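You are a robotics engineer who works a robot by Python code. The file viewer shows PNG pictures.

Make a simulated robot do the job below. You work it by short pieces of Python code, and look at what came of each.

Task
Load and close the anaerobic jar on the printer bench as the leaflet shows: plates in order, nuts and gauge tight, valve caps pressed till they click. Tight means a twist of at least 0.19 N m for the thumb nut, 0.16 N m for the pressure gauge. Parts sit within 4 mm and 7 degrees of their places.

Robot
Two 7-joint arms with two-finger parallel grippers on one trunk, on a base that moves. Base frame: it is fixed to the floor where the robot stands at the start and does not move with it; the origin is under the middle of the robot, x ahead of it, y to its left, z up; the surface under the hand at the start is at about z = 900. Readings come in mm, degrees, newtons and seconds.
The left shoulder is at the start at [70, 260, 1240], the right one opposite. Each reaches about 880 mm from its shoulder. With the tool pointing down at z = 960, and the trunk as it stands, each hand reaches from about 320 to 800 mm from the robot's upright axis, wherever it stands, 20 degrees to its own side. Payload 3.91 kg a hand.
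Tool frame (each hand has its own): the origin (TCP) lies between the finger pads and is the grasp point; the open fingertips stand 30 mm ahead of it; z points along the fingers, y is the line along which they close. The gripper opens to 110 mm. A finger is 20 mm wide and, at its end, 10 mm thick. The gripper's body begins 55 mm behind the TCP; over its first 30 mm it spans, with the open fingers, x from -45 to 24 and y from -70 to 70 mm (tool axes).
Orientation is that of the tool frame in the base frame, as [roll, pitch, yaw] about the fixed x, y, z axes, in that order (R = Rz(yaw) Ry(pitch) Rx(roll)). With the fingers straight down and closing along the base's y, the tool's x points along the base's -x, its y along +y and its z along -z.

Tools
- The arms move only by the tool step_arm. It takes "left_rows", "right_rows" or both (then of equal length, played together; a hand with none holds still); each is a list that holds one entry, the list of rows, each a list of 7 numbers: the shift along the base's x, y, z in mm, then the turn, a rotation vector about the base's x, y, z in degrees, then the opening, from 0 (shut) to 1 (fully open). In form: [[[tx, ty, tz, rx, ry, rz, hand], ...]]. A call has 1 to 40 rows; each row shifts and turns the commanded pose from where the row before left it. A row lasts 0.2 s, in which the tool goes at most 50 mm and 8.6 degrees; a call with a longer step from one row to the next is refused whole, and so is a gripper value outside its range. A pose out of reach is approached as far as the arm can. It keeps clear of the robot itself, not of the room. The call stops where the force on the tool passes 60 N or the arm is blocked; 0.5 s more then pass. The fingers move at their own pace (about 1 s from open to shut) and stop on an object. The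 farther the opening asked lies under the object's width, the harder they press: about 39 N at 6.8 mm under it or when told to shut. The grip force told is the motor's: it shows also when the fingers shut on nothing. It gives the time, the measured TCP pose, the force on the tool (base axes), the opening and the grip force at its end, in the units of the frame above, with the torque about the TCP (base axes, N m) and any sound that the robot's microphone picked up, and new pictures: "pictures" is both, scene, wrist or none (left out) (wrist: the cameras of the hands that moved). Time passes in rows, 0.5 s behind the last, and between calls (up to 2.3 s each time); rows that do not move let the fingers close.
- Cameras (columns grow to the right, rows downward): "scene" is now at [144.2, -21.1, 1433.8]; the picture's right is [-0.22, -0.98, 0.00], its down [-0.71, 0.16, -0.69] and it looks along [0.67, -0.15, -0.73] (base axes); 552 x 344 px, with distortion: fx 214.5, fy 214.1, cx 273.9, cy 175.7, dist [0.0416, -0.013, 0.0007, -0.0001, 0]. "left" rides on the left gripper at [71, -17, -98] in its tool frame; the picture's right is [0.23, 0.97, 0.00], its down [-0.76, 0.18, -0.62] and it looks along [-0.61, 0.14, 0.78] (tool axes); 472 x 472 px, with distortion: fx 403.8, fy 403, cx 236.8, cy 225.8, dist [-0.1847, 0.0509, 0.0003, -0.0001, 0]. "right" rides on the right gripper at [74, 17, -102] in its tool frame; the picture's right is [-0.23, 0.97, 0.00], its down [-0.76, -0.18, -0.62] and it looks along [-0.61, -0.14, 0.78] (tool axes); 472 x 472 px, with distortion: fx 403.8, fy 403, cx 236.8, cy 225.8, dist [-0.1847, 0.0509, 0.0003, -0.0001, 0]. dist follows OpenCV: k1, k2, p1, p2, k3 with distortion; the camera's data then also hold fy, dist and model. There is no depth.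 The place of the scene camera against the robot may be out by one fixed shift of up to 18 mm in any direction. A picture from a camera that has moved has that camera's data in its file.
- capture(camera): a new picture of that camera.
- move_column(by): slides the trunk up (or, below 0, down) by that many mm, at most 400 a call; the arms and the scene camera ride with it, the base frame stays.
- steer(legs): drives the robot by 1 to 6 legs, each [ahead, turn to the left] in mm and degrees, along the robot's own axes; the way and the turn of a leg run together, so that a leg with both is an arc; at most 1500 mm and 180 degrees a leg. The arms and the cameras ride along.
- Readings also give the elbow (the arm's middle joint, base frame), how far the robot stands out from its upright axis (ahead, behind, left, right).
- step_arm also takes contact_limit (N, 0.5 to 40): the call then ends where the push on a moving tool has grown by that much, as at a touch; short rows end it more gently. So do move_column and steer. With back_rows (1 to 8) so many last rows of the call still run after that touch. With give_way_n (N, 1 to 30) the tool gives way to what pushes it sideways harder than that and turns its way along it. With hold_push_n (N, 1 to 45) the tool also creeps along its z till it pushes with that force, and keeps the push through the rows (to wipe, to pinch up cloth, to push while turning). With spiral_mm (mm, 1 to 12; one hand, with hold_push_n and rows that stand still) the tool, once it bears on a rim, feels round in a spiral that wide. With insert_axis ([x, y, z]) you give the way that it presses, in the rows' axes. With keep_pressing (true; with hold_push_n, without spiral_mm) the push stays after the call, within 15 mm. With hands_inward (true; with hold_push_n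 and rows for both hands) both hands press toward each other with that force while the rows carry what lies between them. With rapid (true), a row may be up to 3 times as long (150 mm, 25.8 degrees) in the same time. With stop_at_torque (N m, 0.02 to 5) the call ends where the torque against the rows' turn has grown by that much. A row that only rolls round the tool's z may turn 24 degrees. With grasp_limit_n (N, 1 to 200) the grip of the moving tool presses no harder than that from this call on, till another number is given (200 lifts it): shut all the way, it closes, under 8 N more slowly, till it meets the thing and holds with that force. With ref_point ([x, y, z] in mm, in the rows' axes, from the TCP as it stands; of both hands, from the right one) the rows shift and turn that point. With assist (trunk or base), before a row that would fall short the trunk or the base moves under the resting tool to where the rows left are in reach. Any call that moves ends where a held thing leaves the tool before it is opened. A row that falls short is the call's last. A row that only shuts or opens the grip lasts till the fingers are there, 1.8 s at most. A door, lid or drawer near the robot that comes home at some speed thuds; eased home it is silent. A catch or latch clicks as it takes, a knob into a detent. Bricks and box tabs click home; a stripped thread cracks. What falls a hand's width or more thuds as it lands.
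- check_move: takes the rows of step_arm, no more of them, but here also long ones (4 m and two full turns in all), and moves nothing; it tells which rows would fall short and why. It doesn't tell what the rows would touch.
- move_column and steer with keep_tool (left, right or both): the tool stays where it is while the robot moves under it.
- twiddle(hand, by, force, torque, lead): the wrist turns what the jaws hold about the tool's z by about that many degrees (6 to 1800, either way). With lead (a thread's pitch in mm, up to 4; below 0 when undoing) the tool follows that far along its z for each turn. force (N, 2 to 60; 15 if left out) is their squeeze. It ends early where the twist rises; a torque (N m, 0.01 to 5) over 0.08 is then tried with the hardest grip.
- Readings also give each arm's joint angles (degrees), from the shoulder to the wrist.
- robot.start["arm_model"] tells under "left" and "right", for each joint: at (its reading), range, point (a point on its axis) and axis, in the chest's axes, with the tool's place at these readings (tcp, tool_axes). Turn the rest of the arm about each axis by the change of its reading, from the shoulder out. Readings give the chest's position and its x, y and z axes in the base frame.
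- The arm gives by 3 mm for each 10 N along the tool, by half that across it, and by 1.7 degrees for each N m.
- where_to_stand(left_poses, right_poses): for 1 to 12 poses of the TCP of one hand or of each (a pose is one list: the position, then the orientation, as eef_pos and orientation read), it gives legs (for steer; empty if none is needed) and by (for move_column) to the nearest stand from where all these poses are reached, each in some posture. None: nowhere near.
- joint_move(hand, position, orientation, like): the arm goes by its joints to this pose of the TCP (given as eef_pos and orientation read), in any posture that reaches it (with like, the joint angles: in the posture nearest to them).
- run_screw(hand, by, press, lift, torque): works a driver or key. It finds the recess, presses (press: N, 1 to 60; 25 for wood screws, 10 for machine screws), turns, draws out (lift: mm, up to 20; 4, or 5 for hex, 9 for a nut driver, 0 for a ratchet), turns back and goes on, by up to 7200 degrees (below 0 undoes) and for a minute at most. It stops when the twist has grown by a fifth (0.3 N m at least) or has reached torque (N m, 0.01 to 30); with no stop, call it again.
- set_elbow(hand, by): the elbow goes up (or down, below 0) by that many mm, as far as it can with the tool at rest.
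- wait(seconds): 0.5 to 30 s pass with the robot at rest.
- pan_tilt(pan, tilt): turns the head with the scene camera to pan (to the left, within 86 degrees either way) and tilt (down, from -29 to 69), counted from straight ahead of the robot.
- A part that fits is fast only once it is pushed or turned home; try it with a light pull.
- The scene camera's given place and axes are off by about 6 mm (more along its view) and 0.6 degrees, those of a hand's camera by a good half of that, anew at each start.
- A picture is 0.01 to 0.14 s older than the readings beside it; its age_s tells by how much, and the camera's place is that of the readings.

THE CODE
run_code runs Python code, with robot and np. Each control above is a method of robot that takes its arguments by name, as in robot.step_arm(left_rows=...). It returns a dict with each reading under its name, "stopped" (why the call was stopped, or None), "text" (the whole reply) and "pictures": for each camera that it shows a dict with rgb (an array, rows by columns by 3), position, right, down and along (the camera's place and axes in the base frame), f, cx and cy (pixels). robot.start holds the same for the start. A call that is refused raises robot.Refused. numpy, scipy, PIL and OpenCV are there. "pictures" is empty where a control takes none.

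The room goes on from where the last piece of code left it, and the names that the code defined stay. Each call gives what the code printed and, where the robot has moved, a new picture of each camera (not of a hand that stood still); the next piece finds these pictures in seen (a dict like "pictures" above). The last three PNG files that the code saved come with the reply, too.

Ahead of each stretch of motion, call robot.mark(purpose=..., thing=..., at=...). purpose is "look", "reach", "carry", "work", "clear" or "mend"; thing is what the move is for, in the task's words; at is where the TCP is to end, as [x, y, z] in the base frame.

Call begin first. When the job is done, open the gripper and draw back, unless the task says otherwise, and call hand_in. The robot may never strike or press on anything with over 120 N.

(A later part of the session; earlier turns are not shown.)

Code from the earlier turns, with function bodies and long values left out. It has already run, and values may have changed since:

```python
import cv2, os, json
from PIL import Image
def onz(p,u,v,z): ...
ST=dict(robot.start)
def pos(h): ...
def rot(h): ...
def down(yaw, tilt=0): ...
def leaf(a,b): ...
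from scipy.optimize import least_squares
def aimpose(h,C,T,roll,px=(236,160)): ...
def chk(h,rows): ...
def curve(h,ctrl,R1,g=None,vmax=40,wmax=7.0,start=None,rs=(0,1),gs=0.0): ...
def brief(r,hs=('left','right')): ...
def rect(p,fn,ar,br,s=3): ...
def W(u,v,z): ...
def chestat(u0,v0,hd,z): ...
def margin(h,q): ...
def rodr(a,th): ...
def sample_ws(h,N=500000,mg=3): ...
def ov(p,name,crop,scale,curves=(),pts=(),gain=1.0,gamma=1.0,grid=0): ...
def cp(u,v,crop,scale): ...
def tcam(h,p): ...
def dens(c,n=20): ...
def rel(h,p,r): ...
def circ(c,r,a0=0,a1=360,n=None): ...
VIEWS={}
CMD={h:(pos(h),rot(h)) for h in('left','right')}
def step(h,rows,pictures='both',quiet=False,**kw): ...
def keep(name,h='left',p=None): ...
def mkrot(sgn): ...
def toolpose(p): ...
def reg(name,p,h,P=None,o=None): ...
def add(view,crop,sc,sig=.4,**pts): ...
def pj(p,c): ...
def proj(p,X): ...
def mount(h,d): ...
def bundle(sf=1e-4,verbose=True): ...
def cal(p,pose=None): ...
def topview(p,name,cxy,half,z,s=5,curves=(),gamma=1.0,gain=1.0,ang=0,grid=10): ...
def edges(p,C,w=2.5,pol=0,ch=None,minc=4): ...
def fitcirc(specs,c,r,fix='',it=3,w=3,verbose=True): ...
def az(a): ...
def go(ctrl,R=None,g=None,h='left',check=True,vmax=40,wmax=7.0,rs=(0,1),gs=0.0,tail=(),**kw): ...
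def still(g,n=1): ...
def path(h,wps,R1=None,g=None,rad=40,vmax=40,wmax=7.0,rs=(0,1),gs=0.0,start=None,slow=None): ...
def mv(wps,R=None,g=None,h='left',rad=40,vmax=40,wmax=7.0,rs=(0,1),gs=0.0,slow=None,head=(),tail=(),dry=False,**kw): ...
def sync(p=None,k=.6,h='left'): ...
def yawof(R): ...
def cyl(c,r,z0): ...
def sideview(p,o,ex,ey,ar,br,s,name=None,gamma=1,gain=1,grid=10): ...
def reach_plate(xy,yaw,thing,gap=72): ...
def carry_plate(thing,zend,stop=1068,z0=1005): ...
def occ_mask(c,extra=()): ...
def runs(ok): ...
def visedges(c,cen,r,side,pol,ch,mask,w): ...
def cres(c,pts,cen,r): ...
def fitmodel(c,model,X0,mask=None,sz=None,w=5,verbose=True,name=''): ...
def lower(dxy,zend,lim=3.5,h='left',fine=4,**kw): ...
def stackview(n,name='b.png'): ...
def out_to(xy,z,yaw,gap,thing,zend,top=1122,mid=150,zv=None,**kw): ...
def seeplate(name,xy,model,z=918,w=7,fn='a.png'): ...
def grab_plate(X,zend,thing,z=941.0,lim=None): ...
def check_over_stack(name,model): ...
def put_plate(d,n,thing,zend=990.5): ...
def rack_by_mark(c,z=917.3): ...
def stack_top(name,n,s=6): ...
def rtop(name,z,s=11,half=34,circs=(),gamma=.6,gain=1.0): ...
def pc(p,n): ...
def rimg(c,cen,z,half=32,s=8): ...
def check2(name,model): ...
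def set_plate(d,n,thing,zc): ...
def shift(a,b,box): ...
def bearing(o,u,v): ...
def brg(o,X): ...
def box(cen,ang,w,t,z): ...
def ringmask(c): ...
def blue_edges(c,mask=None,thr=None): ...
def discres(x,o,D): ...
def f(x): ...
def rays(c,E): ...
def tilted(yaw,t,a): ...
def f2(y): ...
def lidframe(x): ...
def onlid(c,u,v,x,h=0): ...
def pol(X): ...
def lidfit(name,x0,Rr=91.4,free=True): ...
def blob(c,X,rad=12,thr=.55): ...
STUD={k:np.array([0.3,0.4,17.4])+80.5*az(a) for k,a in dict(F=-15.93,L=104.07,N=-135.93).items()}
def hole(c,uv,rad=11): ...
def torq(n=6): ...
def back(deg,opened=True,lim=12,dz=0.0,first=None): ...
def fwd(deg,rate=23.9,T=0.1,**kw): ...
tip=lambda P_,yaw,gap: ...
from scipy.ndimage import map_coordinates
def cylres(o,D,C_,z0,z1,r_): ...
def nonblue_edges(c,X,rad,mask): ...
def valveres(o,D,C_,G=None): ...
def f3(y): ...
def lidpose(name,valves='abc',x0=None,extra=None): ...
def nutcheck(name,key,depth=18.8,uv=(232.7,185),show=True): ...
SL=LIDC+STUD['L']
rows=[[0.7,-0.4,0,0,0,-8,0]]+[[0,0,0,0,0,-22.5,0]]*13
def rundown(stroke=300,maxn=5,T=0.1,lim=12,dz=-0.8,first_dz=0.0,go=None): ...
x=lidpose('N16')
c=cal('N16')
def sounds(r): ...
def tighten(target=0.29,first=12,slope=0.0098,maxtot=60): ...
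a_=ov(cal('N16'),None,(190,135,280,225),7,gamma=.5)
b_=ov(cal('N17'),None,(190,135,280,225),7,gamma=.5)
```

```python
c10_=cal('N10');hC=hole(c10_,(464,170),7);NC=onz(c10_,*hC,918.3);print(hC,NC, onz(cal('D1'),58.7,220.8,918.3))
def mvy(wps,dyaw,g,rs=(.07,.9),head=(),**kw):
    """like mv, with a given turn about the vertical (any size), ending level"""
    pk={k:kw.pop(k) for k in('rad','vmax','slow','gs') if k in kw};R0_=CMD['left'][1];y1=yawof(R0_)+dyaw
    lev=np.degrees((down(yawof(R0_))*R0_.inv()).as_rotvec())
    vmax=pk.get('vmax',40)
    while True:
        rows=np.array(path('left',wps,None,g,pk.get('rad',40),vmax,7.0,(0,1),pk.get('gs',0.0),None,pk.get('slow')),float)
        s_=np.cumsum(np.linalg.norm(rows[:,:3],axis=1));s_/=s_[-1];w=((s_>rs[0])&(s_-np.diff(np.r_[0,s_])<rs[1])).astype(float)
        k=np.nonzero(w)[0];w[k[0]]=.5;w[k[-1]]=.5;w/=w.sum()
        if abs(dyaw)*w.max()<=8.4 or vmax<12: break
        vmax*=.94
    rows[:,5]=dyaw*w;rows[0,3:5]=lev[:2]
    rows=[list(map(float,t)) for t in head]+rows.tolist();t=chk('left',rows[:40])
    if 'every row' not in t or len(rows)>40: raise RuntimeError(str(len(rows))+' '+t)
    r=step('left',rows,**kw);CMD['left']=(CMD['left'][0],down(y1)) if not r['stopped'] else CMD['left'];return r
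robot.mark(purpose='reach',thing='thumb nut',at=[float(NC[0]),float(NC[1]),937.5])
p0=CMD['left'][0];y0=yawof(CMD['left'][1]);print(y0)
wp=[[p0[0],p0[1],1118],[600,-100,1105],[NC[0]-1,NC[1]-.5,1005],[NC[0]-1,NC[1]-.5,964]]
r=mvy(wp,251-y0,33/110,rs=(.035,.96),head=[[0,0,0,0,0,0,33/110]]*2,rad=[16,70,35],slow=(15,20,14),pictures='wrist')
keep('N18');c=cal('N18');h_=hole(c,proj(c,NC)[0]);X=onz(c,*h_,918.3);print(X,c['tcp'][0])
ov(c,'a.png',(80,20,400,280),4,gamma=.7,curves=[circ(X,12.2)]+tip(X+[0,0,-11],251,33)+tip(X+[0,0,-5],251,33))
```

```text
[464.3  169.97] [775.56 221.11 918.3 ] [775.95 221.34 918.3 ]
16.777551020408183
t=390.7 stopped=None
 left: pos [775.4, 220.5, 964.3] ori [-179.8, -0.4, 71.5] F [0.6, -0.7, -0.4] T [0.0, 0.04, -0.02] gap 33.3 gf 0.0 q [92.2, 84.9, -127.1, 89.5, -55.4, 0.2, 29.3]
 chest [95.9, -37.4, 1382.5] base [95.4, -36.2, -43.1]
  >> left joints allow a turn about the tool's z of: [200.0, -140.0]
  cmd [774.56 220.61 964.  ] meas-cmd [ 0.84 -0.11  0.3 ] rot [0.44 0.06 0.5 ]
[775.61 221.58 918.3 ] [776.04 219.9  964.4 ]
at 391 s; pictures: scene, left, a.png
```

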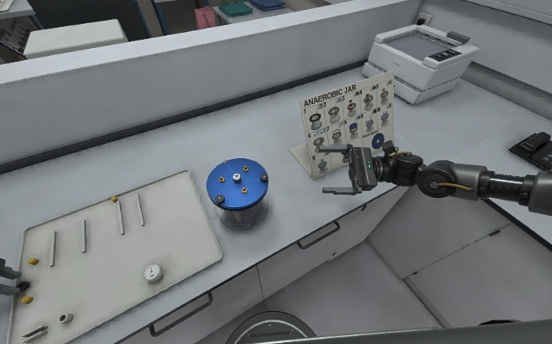

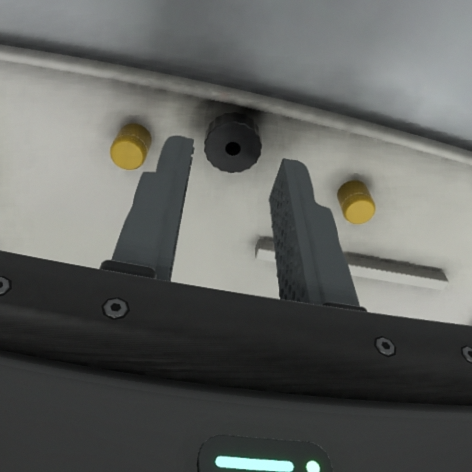

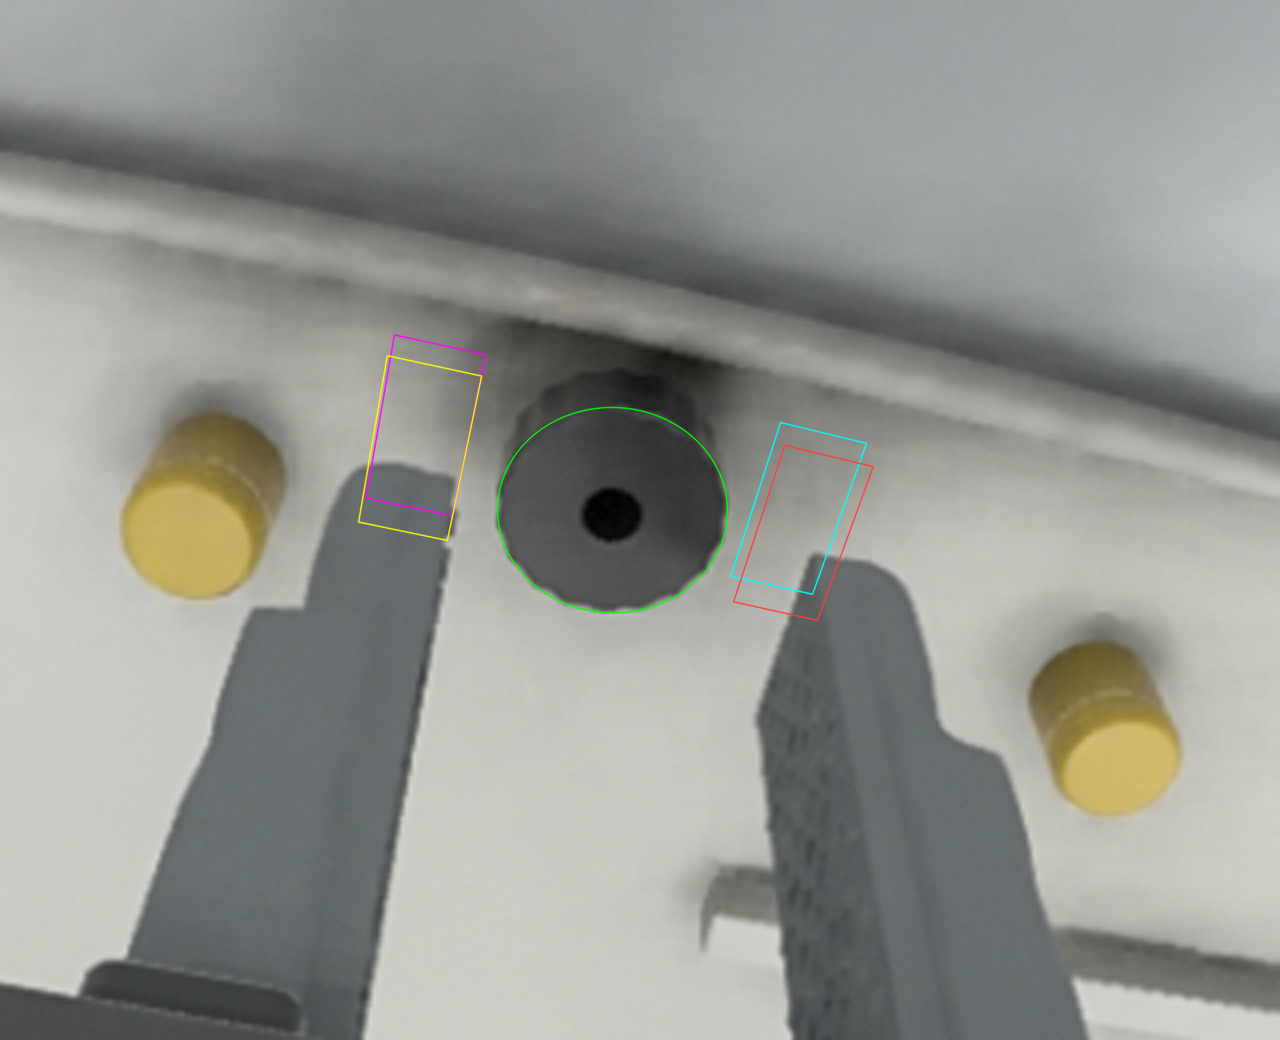

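```python
dv=X-c['tcp'][0];print(dv)
g_=33/110
rows=[[float(dv[0]*.8),float(dv[1]*.8),-4,0,0,0,g_],[0,0,-9,0,0,0,g_],[0,0,-9,0,0,0,g_],[0,0,-4.6,0,0,0,g_]]
r=step('left',rows,contact_limit=4,pictures='wrist')
keep('N19');c=cal('N19');h_=hole(c,proj(c,X)[0]);X2=onz(c,*h_,918.3);print('nut',X2,'tcp',c['tcp'][0],'in tool',c['tcp'][1].inv().apply(X2-c['tcp'][0]),h_)
ov(c,'a.png',(100,80,380,280),4,gamma=.6,curves=[circ(X2,12.2),circ(X2,3.2)],grid=10)
```

```text
[ -0.43   1.68 -46.1 ]
t=392.3 stopped=None
 left: pos [776.2, 221.5, 939.1] ori [-179.8, -0.4, 71.4] F [0.4, 0.1, 0.2] T [0.0, -0.01, 0.01] gap 33.3 gf 0.2 q [87.2, 82.4, -128.6, 87.0, -49.0, 1.4, 29.9]
 chest [96.2, -37.6, 1382.5] base [95.4, -36.2, -43.1]
  >> left joints allow a turn about the tool's z of: [200.0, -140.0]
  cmd [774.21 221.95 937.4 ] meas-cmd [ 1.99 -0.45  1.7 ] rot [0.44 0.06 0.4 ]
nut [774.79 220.89 918.3 ] tcp [776.24 221.18 938.74] in tool [-0.87 -1.19 20.44] [229.81 184.23]
at 392 s; pictures: scene, left, a.png
```

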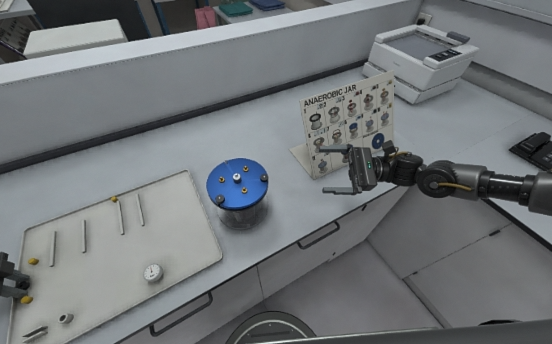

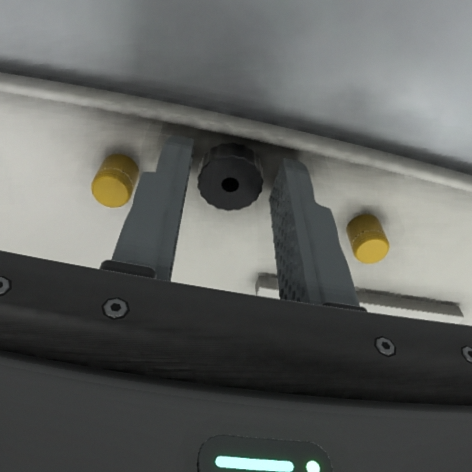

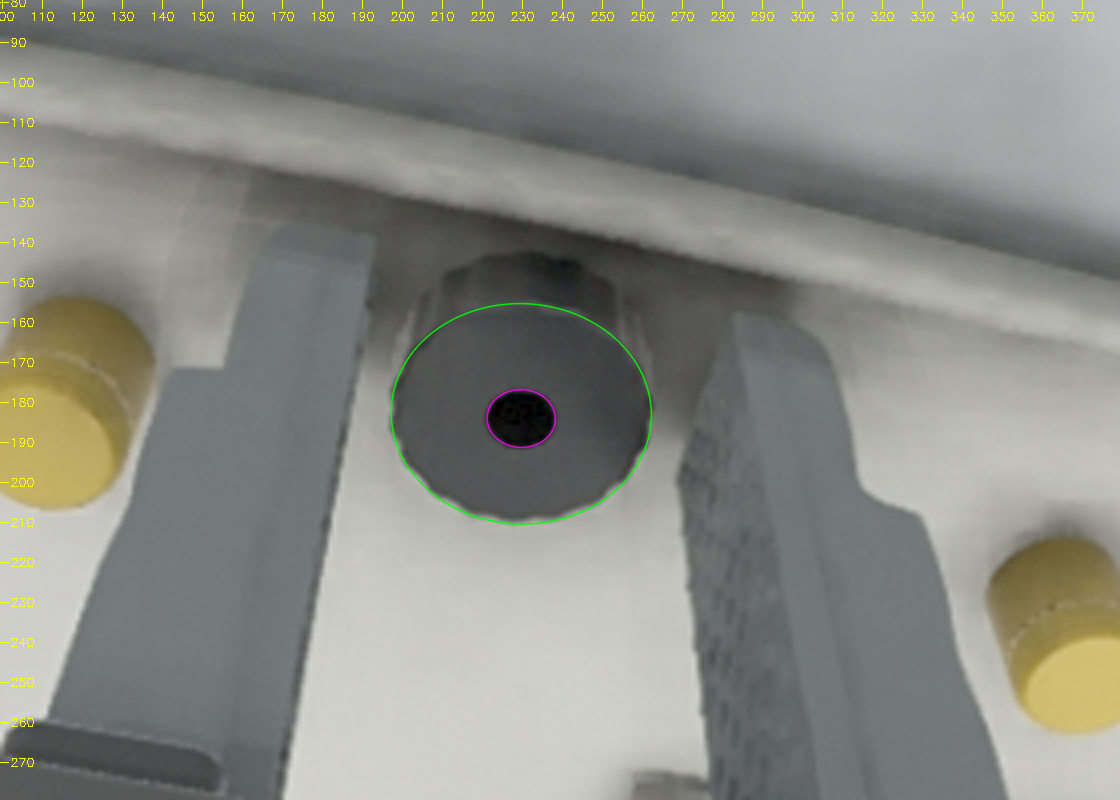

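```python
LIDC=np.array([521.8,-350.0,1054.3]);SF=LIDC+STUD['F'];print(SF)
robot.mark(purpose='carry',thing='thumb nut',at=[float(SF[0]),float(SF[1]),1091.])
p0=CMD['left'][0];h0=np.array([-1.1,-.4,-.3])
wp=[[p0[0],p0[1],1000],[660,-170,1126],np.array([SF[0]-1,SF[1]-.5,1126])-h0,np.array([SF[0]-1,SF[1]-.5,1111])-h0]
r=mv(wp,down(288),g=0.0,head=[[*h0,0,0,0,33/110]]+[[0,0,0,0,0,0,0]]*3,rad=[45,60,14],rs=(.08,.88),slow=(12,24,10),grasp_limit_n=200,pictures='wrist')
e,x=nutcheck('N20','F',20.1)
keep('RN20','right');ov(VIEWS['RN20'],'b.png',(275,40,355,120),11,gamma=.7,grid=10)
```

```text
[ 599.51 -371.69 1071.7 ]
t=398.3 stopped=None
 left: pos [598.7, -374.1, 1111.3] ori [-179.8, 0.0, 108.3] F [0.0, -0.1, 0.1] T [0.0, 0.01, 0.02] gap 23.9 gf 39.1 q [100.5, 6.7, -113.7, 73.4, -71.1, 16.5, 128.8]
 chest [95.4, -37.1, 1382.5] base [95.4, -36.2, -43.1]
  >> left joints allow a turn about the tool's z of: [320.0, -50.0]
  cmd [ 598.51 -372.19 1111.  ] meas-cmd [ 0.19 -1.91  0.3 ] rot [-0.06  0.19  0.3 ]
N20 lid [ 522.01 -350.37 1054.99] rim 145 {'a': 45} mad 0.04
hole px [232.64 183.7 ] nut in tool [-0.19 -0.25 20.1 ] nut top-stud top [-0.96 -2.23 19.62] tcp-stud [-0.72 -1.93 39.72]
at 398 s; pictures: scene, left, a.png, b.png
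```

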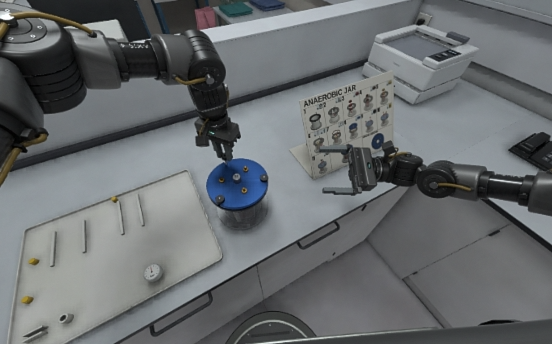

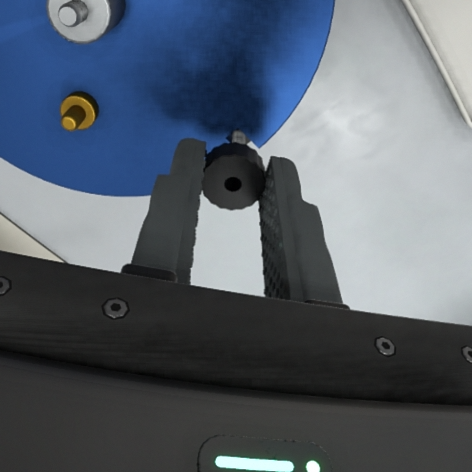

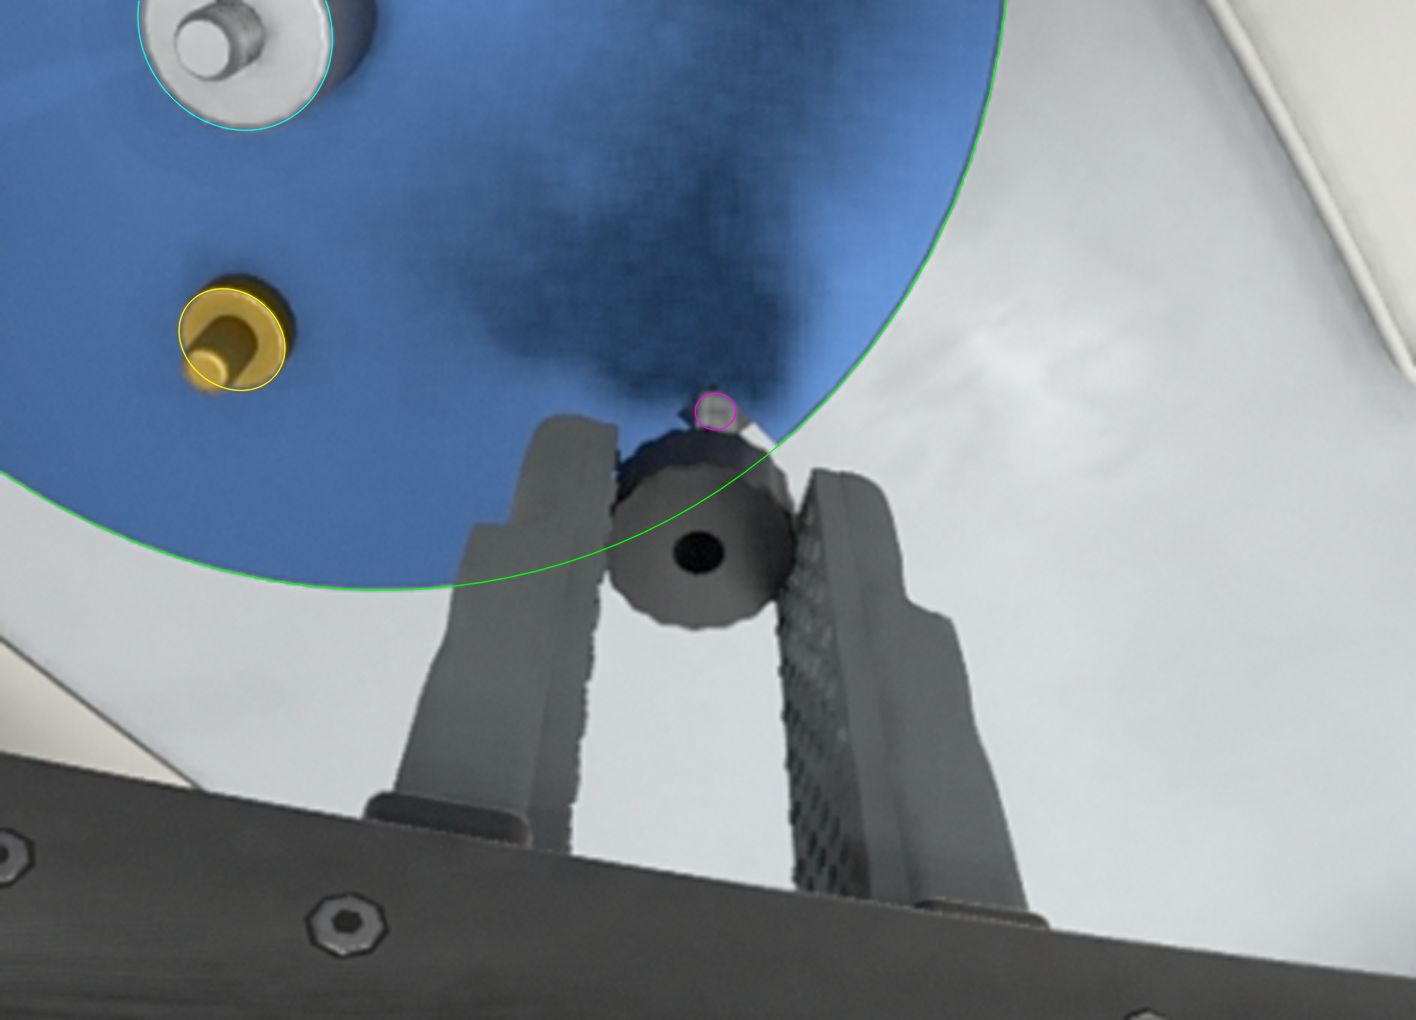

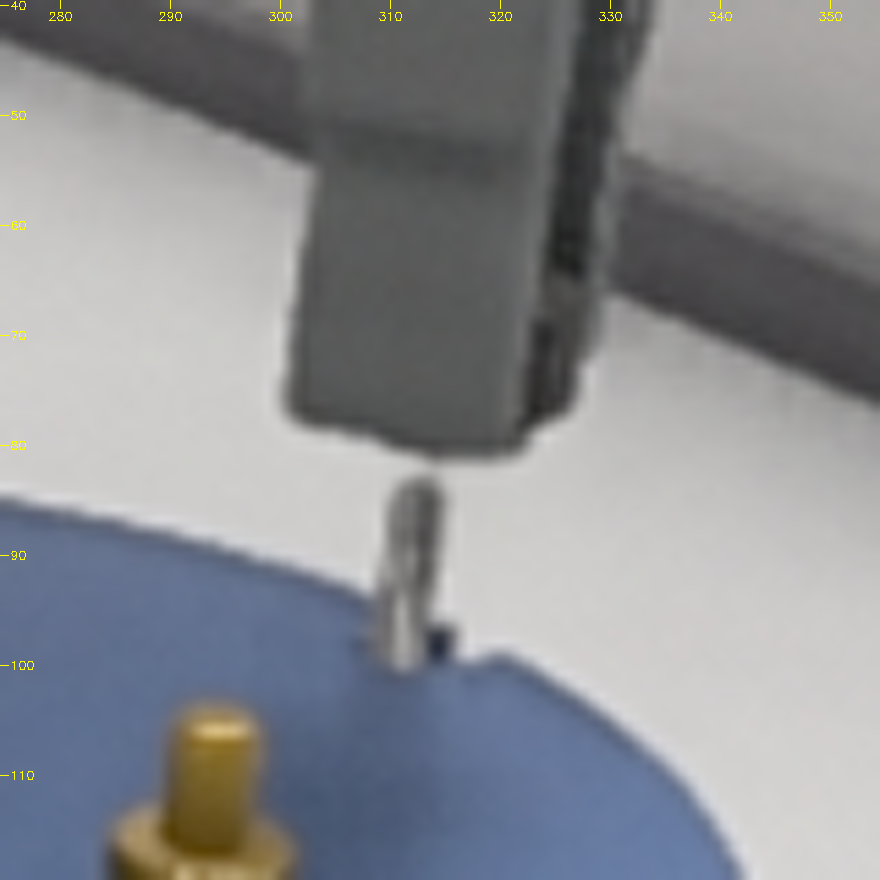

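```python
r=step('left',[[0.9,1.9,-2,0,0,0,0],[0,0,-1.2,0,0,0,0]],pictures='wrist')
e,x=nutcheck('N21','F',20.1,show=False);c=cal('N21')
ov(c,'a.png',(170,80,300,220),7,gamma=.7,curves=[circ(x[:3],91.4),circ(x[:3]+STUD['F']-[0,0,17.4],3)])
```

```text
t=399.2 stopped=None
 left: pos [600.6, -371.6, 1108.4] ori [-179.8, 0.0, 108.3] F [0.3, 0.7, -0.2] T [-0.02, 0.01, -0.01] gap 23.9 gf 39.2 q [100.1, 6.9, -113.7, 73.6, -70.9, 16.1, 128.8]
 chest [95.4, -37.5, 1382.4] base [95.4, -36.2, -43.1]
  >> left joints allow a turn about the tool's z of: [320.0, -50.0]
  cmd [ 599.41 -370.29 1107.8 ] meas-cmd [ 1.19 -1.31  0.6 ] rot [-0.06  0.19  0.3 ]
N21 lid [ 522.05 -349.65 1054.44] rim 143 {'a': 45} mad 0.03
hole px [232.61 183.69] nut in tool [-0.19 -0.26 20.1 ] nut top-stud top [ 0.52 -0.34 16.26] tcp-stud [ 0.78 -0.04 36.36]
at 399 s; pictures: scene, left, a.png
```

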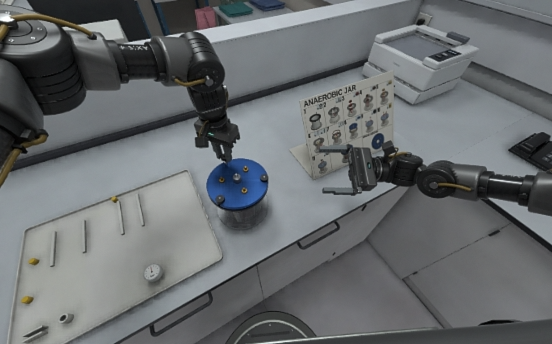

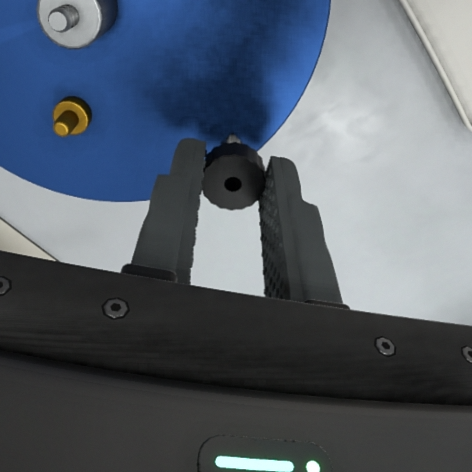

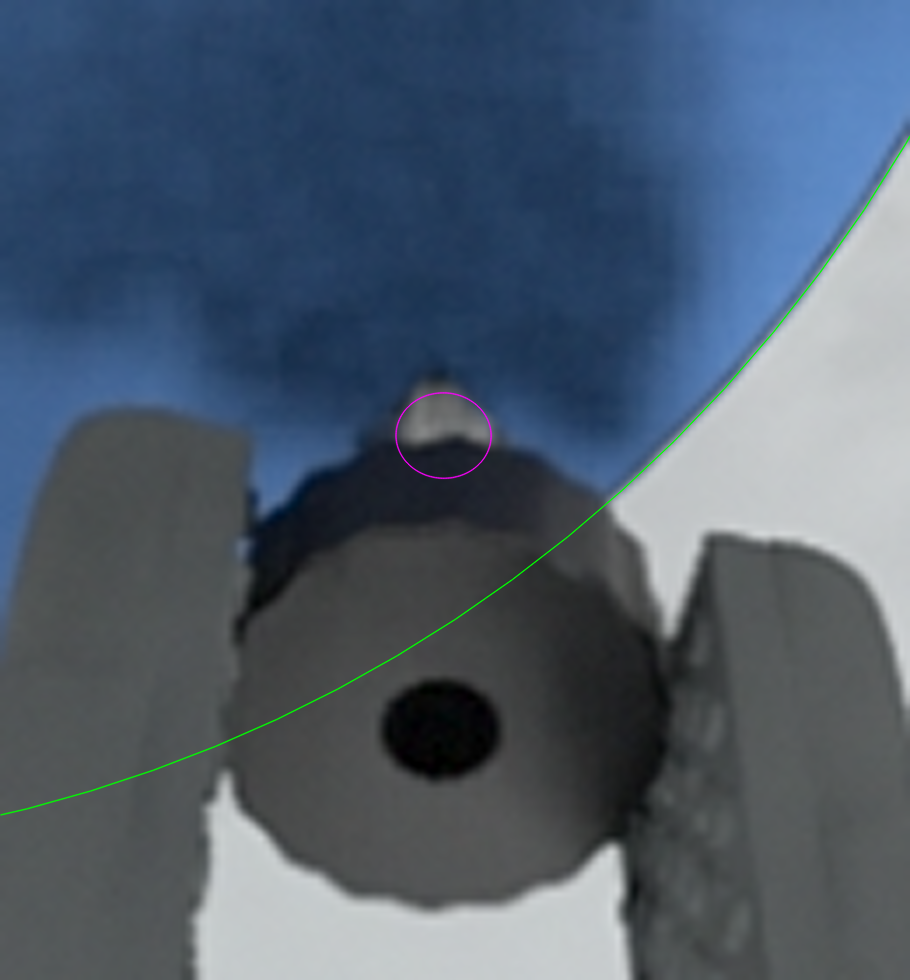

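```python
rows=[[-0.45,0.25,-1.2,0,0,0,0]]+[[0,0,-1.6,0,0,0,0]]*2+[[0,0,-3.5,0,0,0,0]]*2+[[0,0,-1.8,0,0,0,0]]*4
z0=pos('left')[2]
r=step('left',rows,contact_limit=3.5,pictures='wrist');sank=z0-pos('left')[2];print('sank',sank)
keep('N22');x=lidpose('N22');c=cal('N22');print(c['tcp'][0]-(x+STUD['F']))
if sank>13.5:
    CMD['left']=(np.array([*CMD['left'][0][:2],1091.0]),CMD['left'][1])
    robot.mark(purpose='work',thing='thumb nut',at=[float(SF[0]),float(SF[1]),1088.])
    rows=[[0.2,-0.4,0,0,0,-8,0]]+[[0,0,0,0,0,-22.5,0]]*13
    r=step('left',rows,hold_push_n=3,stop_at_torque=0.15,pictures='wrist')
    keep('N23');x=lidpose('N23');c=cal('N23');print(c['tcp'][0]-(x+STUD['F']))
    a_=ov(cal('N22'),None,(190,135,280,225),7,gamma=.6);b_=ov(cal('N23'),None,(190,135,280,225),7,gamma=.6);Image.fromarray(np.hstack([a_,b_])).save('a.png')
```

```text
t=401.4 stopped=stopped in row 9 (left hand): the force on the tool changed by as much as was asked; the commanded pose now lies on the row's line, as far along as the tool got
 left: pos [599.5, -371.5, 1093.4] ori [-179.8, 0.1, 108.3] F [1.9, -1.3, -1.9] T [-0.06, -0.04, 0.01] gap 23.9 gf 38.9 q [98.6, 7.0, -113.9, 73.4, -70.1, 14.6, 128.8]
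 chest [95.7, -38.4, 1382.7] base [95.4, -36.2, -43.1]
  >> left joints allow a turn about the tool's z of: [320.0, -50.0]
  >> stopped in row 9 (left hand): the force on the tool changed by as much as was asked; the commanded pose now lies on the row's line, as far along as the tool got
  cmd [ 598.96 -370.04 1089.2 ] meas-cmd [ 0.54 -1.46  4.2 ] rot [-0.16  0.16  0.3 ]
sank 15.0
N22 lid [ 521.76 -349.67 1054.75] rim 135 {'a': 45} mad 0.03
[ 0.54  0.39 21.4 ]
t=404.9 stopped=None
 left: pos [600.2, -371.2, 1092.5] ori [179.9, 0.0, 167.4] F [2.0, -1.9, 2.6] T [-0.02, -0.02, 0.04] gap 23.9 gf 38.7 q [112.5, -3.1, -147.9, 81.1, -33.1, 30.0, -151.2]
 chest [95.3, -38.1, 1382.8] base [95.4, -36.2, -43.1]
  >> left joints allow a turn about the tool's z of: [20.0, -350.0]
  cmd [ 599.16 -370.44 1091.  ] meas-cmd [ 1.04 -0.76  1.5 ] rot [ 0.1  -0.02 -0.1 ]
N23 lid [ 522.86 -348.87 1054.3 ] rim 164 {'b': 45} mad 0.04
[-0.31  0.04 20.99]
at 405 s; pictures: scene, left, a.png
```

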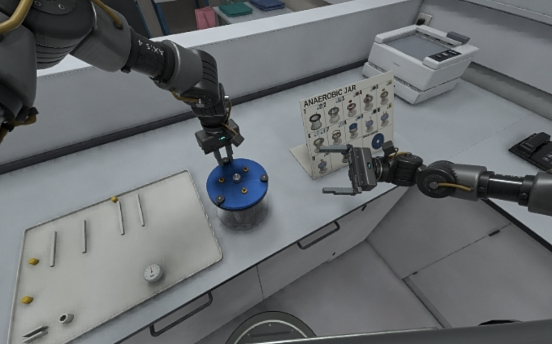

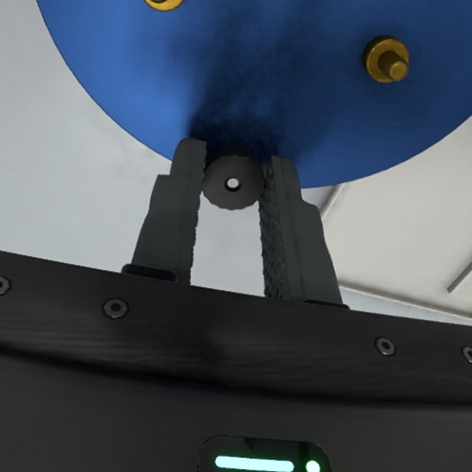

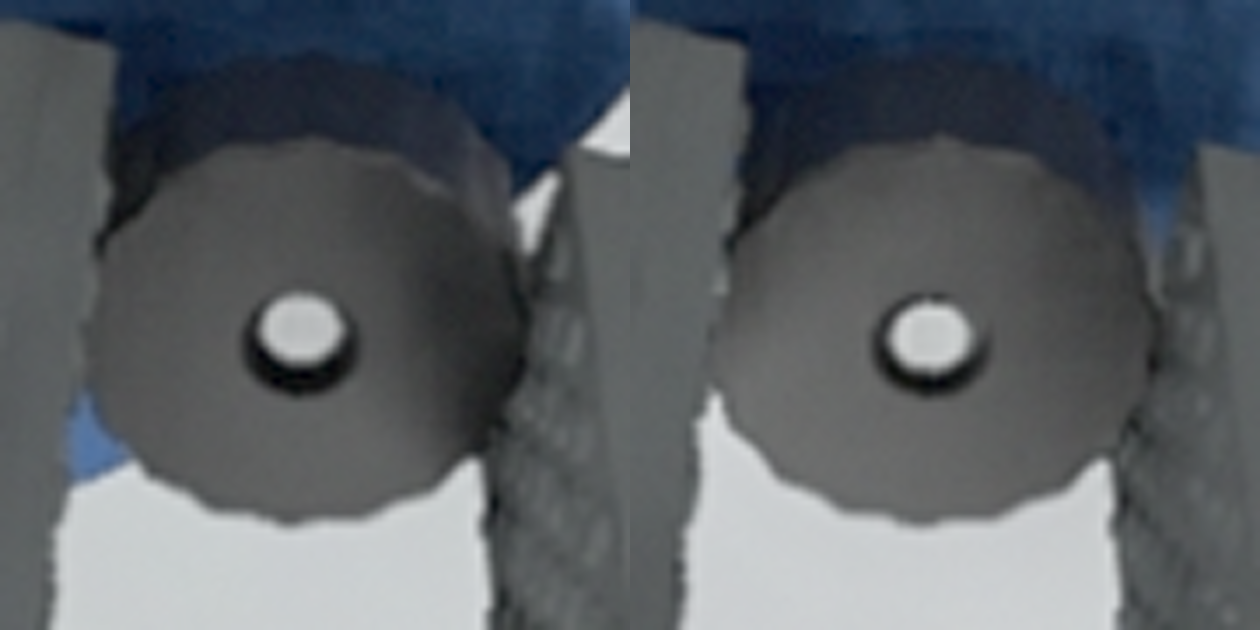

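```python
r,tot=rundown(maxn=3)
if not r['stopped']:
    r=back(300,opened=False,lim=12,dz=-0.8);r=fwd(232,T=0.1)
keep('N24');x=lidpose('N24');c=cal('N24');print(c['tcp'][0]-(x+STUD['F']))
a_=ov(cal('N17'),None,(190,135,280,225),7,gamma=.6);b_=ov(cal('N24'),None,(190,135,280,225),7,gamma=.6);Image.fromarray(np.hstack([a_,b_])).save('a.png')
keep('RN24','right');ov(VIEWS['RN24'],'b.png',(130,20,370,200),5,gamma=.7,grid=10)
```

```text
t=412.5 stopped=None
 left: pos [599.3, -371.3, 1090.2] ori [-179.8, -0.2, 167.6] F [-0.2, -1.6, -0.1] T [-0.06, -0.03, 0.02] gap 22.8 gf 10.9 q [106.5, 2.8, -132.4, 77.9, -51.6, 24.4, -161.8]
 chest [95.6, -38.5, 1381.9] base [95.4, -36.1, -43.1]
  >> left joints allow a turn about the tool's z of: [20.0, -350.0]
   stroke 1 turned 300 total 300
t=420.6 stopped=None
 left: pos [598.9, -371.1, 1089.6] ori [-179.9, -0.4, 167.4] F [-2.0, -1.1, 0.0] T [0.05, 0.01, 0.04] gap 24.2 gf 10.1 q [107.2, 2.3, -133.9, 78.2, -49.9, 25.3, -161.1]
 chest [96.2, -37.9, 1380.4] base [95.4, -36.2, -43.1]
  >> left joints allow a turn about the tool's z of: [20.0, -350.0]
   stroke 2 turned 301 total 601
t=428.2 stopped=None
 left: pos [598.6, -371.7, 1086.9] ori [-179.7, 0.1, 167.7] F [1.1, -2.2, 0.2] T [0.02, -0.04, -0.03] gap 24.1 gf 11.1 q [105.9, 2.9, -132.2, 77.9, -51.8, 23.4, -161.8]
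 chest [94.5, -38.6, 1383.7] base [95.4, -36.2, -43.1]
  >> left joints allow a turn about the tool's z of: [20.0, -350.0]
   stroke 3 turned 300 total 901
t=435.3 stopped=None
 left: pos [598.6, -372.0, 1086.7] ori [-179.8, -0.2, -124.4] F [1.2, -1.7, 0.0] T [-0.07, 0.05, -0.05] gap 22.8 gf 11.0 q [104.0, 4.1, -127.6, 76.8, -56.6, 21.4, -96.6]
 chest [96.0, -37.6, 1384.5] base [95.4, -36.2, -43.1]
  >> left joints allow a turn about the tool's z of: [80.0, -280.0]
N24 lid [ 520.99 -350.03 1054.4 ] rim 53 {'a': 45, 'b': 45} mad 0.07
[-0.11  0.22 16.07]
at 435 s; pictures: scene, left, a.png, b.png
```

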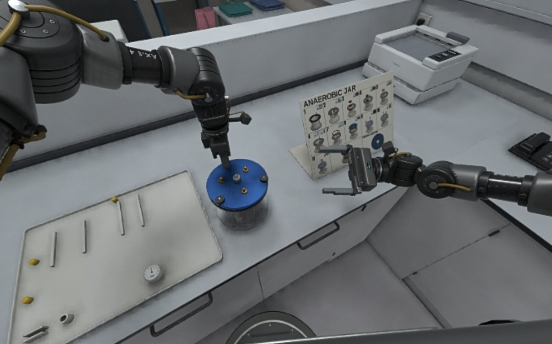

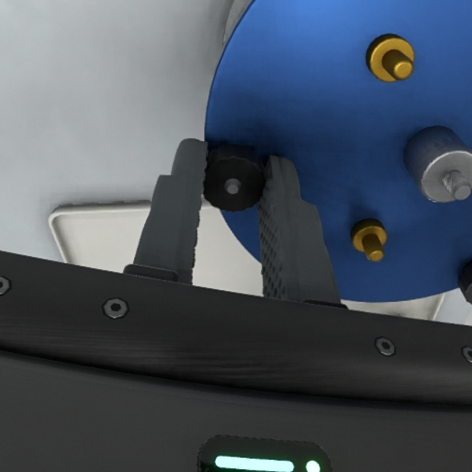

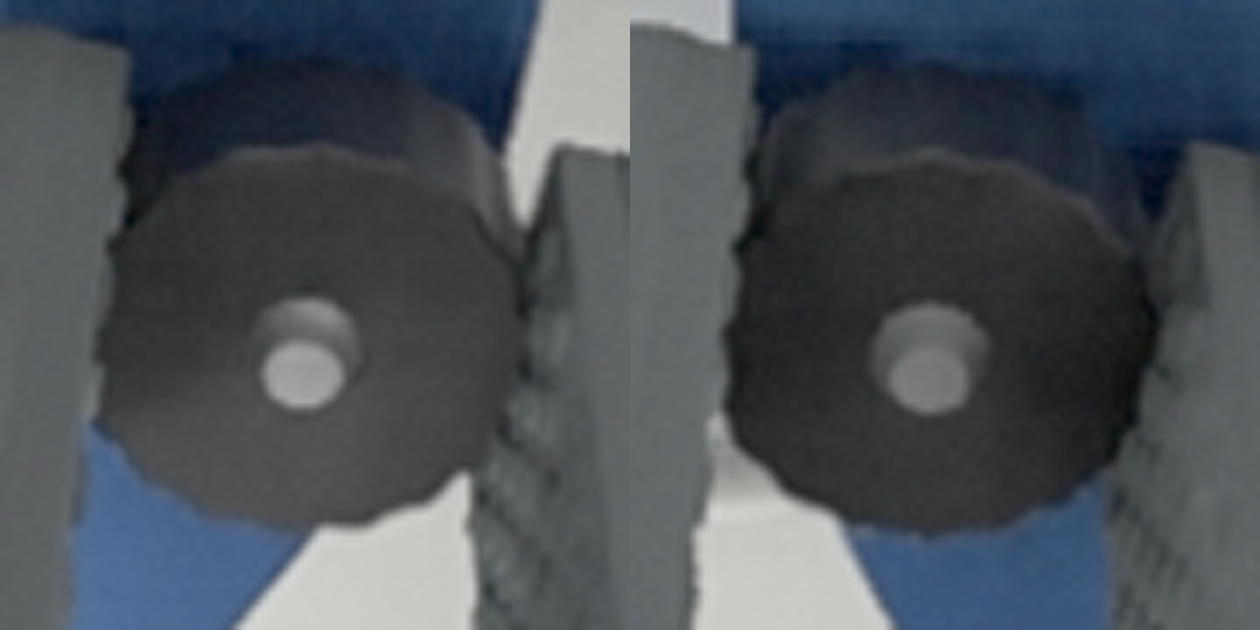

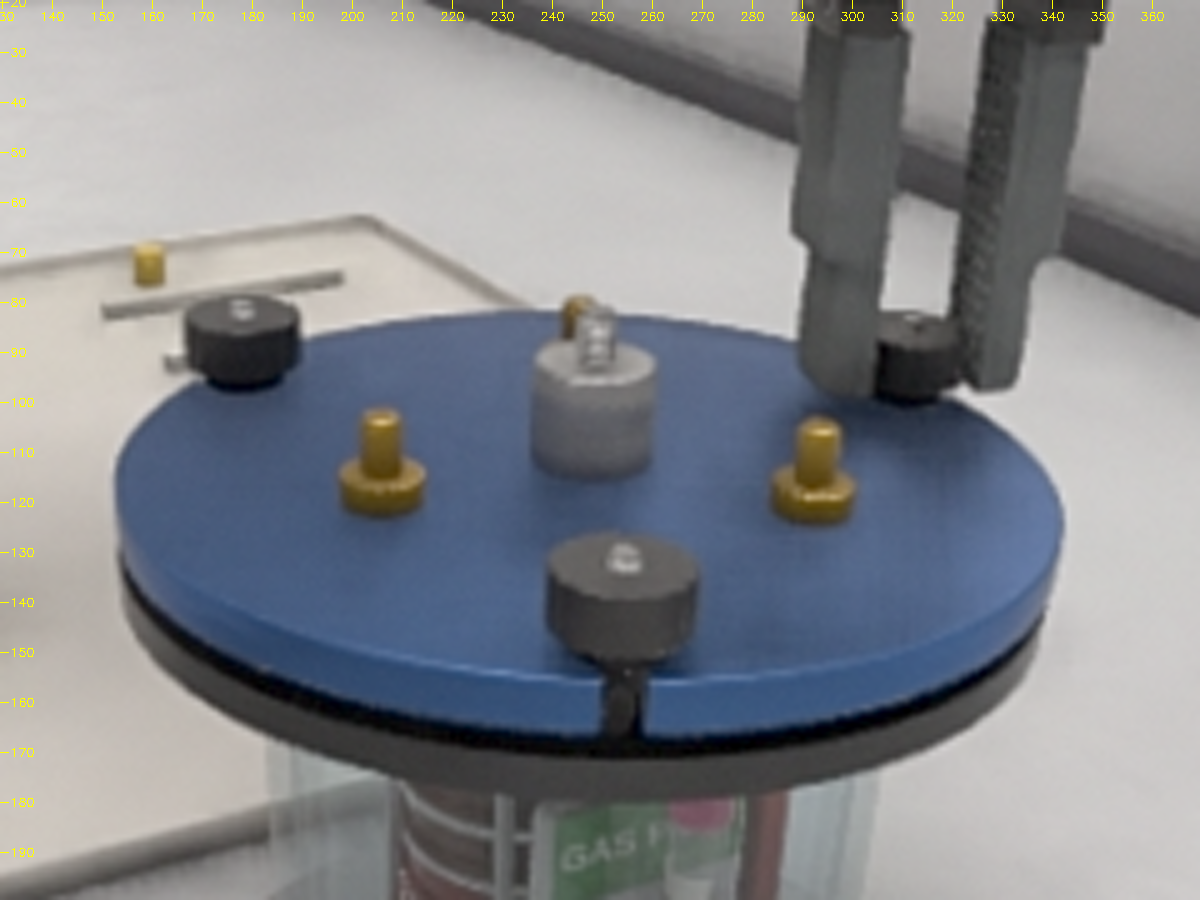

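```python
cm=CMD['left'][0].copy()
r=tighten(first=21,maxtot=75);CMD['left']=(cm-[0,0,1.0],CMD['left'][1])
keep('N25');a_=ov(cal('N24'),None,(190,135,280,225),7,gamma=.5);b_=ov(cal('N25'),None,(190,135,280,225),7,gamma=.5);Image.fromarray(np.hstack([a_,b_])).save('a.png')
```

```text
21 [0.02, 0.17, 0.16] [0.2, -2.3, -0.3] [-179.9, -0.4, -144.8] 22.0 37.7 None []
32.9 [-0.02, 0.05, 0.33] [-1.4, -3.3, -0.1] [-179.8, -0.1, -156.4] 22.0 37.5 None []
at 439 s; pictures: scene, left, a.png
```

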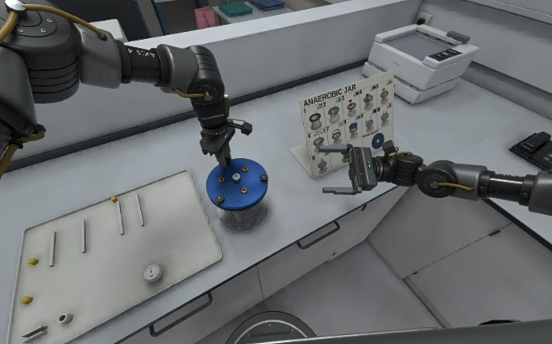

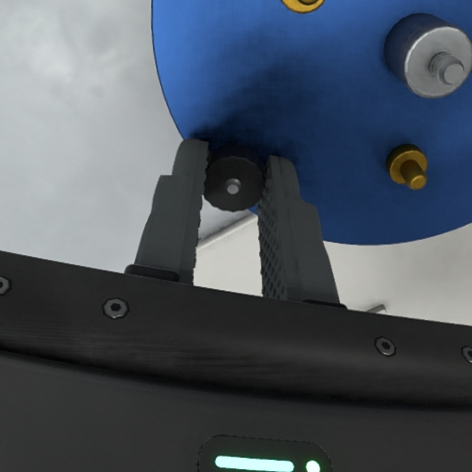

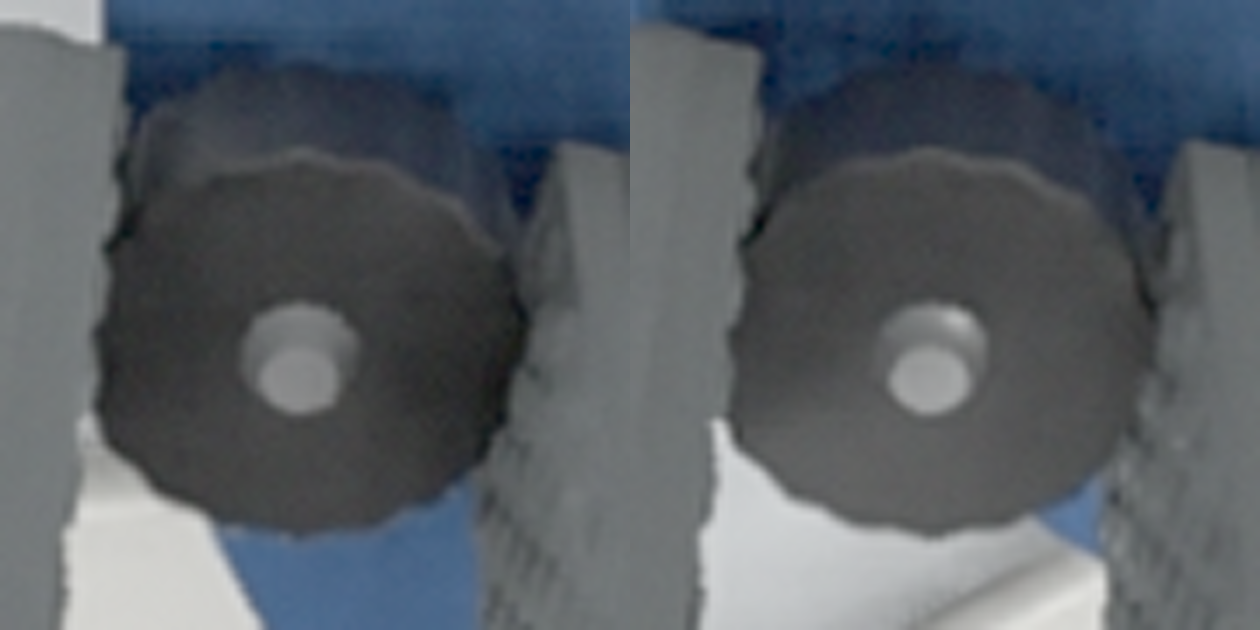

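```python
def yellow_edges(c,X,rad,mask=None,thr=None):
    im=cv2.GaussianBlur(np.asarray(c['rgb']).astype(np.float32),(0,0),.6);ye=(im[...,0]+im[...,1]-2*im[...,2])/(im.sum(2)+10)
    u,v=proj(c,X)[0]
    if not(2<u<469 and 2<v<469): return np.zeros((0,2))
    out=[]
    for a in np.radians(np.arange(0,360,6)):
        t=np.arange(0,rad,.25);xs=u+t*np.cos(a);ys=v+t*np.sin(a);ok=(xs>1)&(ys>1)&(xs<470)&(ys<470);t=t[ok];xs=xs[ok];ys=ys[ok]
        if len(t)<20: continue
        w=map_coordinates(ye,[ys,xs],order=1);k=np.nonzero(w<.16)[0]
        if len(k)==0 or k[0]<16 or k[0]+10>=len(t): continue
        k=k[0]
        if mask is not None and (mask[int(ys[k+6]),int(xs[k+6])] or mask[int(ys[k]),int(xs[k])]): continue
        lev=(w[k-14]+w[k+8])/2;j=k-14+np.nonzero(w[k-14:k+9]<lev)[0][0];tt=t[j-1]+.25*(w[j-1]-lev)/(w[j-1]-w[j]+1e-9);out.append([u+tt*np.cos(a),v+tt*np.sin(a)])
    return np.array(out).reshape(-1,2)
CAPS={}
for k,g0,vs in(('m',(728,226),['N10','N11','N18','N19','T1','T2']),('r',(833,188),['N18','N19','L33']),('f',(880,-58),['L29','L6','L28','L27','L30'])):
    X0=np.array([*g0,904.5]);ES=[]
    for n in vs:
        cc=cal(n);m=occ_mask(cc);u,v=proj(cc,X0+[0,0,12])[0]
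        if not(0<u<471 and 0<v<471) or m[int(v),int(u)]: continue
        E=yellow_edges(cc,X0+[0,0,12],45,m)
        if len(E)>15: ES.append((n,np.array(cc['position']),rays(cc,E)))
    fx=(k=='f')
    s=least_squares(lambda y:np.concatenate([cylres(o,D,np.array([y[0],y[1],y[4]]),0,y[2],y[3]) for n,o,D in ES]+[[(y[4]-904.5)*(3 if fx else .3)]]),[*g0,18,7.7,904.5],loss='cauchy',f_scale=.4)
    print(k,[(n,len(D)) for n,o,D in ES],s.x,np.median(abs(s.fun)));CAPS[k]=s.x.copy()
cc=cal('N19');ov(cc,'a.png',(80,140,160,220),11,gamma=.9,curves=[circ([*CAPS['m'][:2],CAPS['m'][4]+h],CAPS['m'][3]) for h in(0,CAPS['m'][2])])
topview(cal('L29'),'b.png',CAPS['f'][:2],60,912,s=7,gamma=.8,curves=tip(np.array([*CAPS['f'][:2],912]),71,25)+tip(np.array([*CAPS['f'][:2],912]),161,25))
```

```text
m [('N10', 60), ('N11', 60), ('N18', 53), ('N19', 41), ('T1', 60), ('T2', 60)] [729.56 223.47  16.01   7.5  903.94] 0.22361565066774336
r [('N18', 48), ('N19', 41), ('L33', 60)] [832.79 183.65  15.77   7.52 903.27] 0.14937692725551255
f [('L29', 35)] [817.89 -88.64 163.5    0.   904.5 ] 1.011797661744393e-08
at 439 s; pictures: a.png, b.png
```

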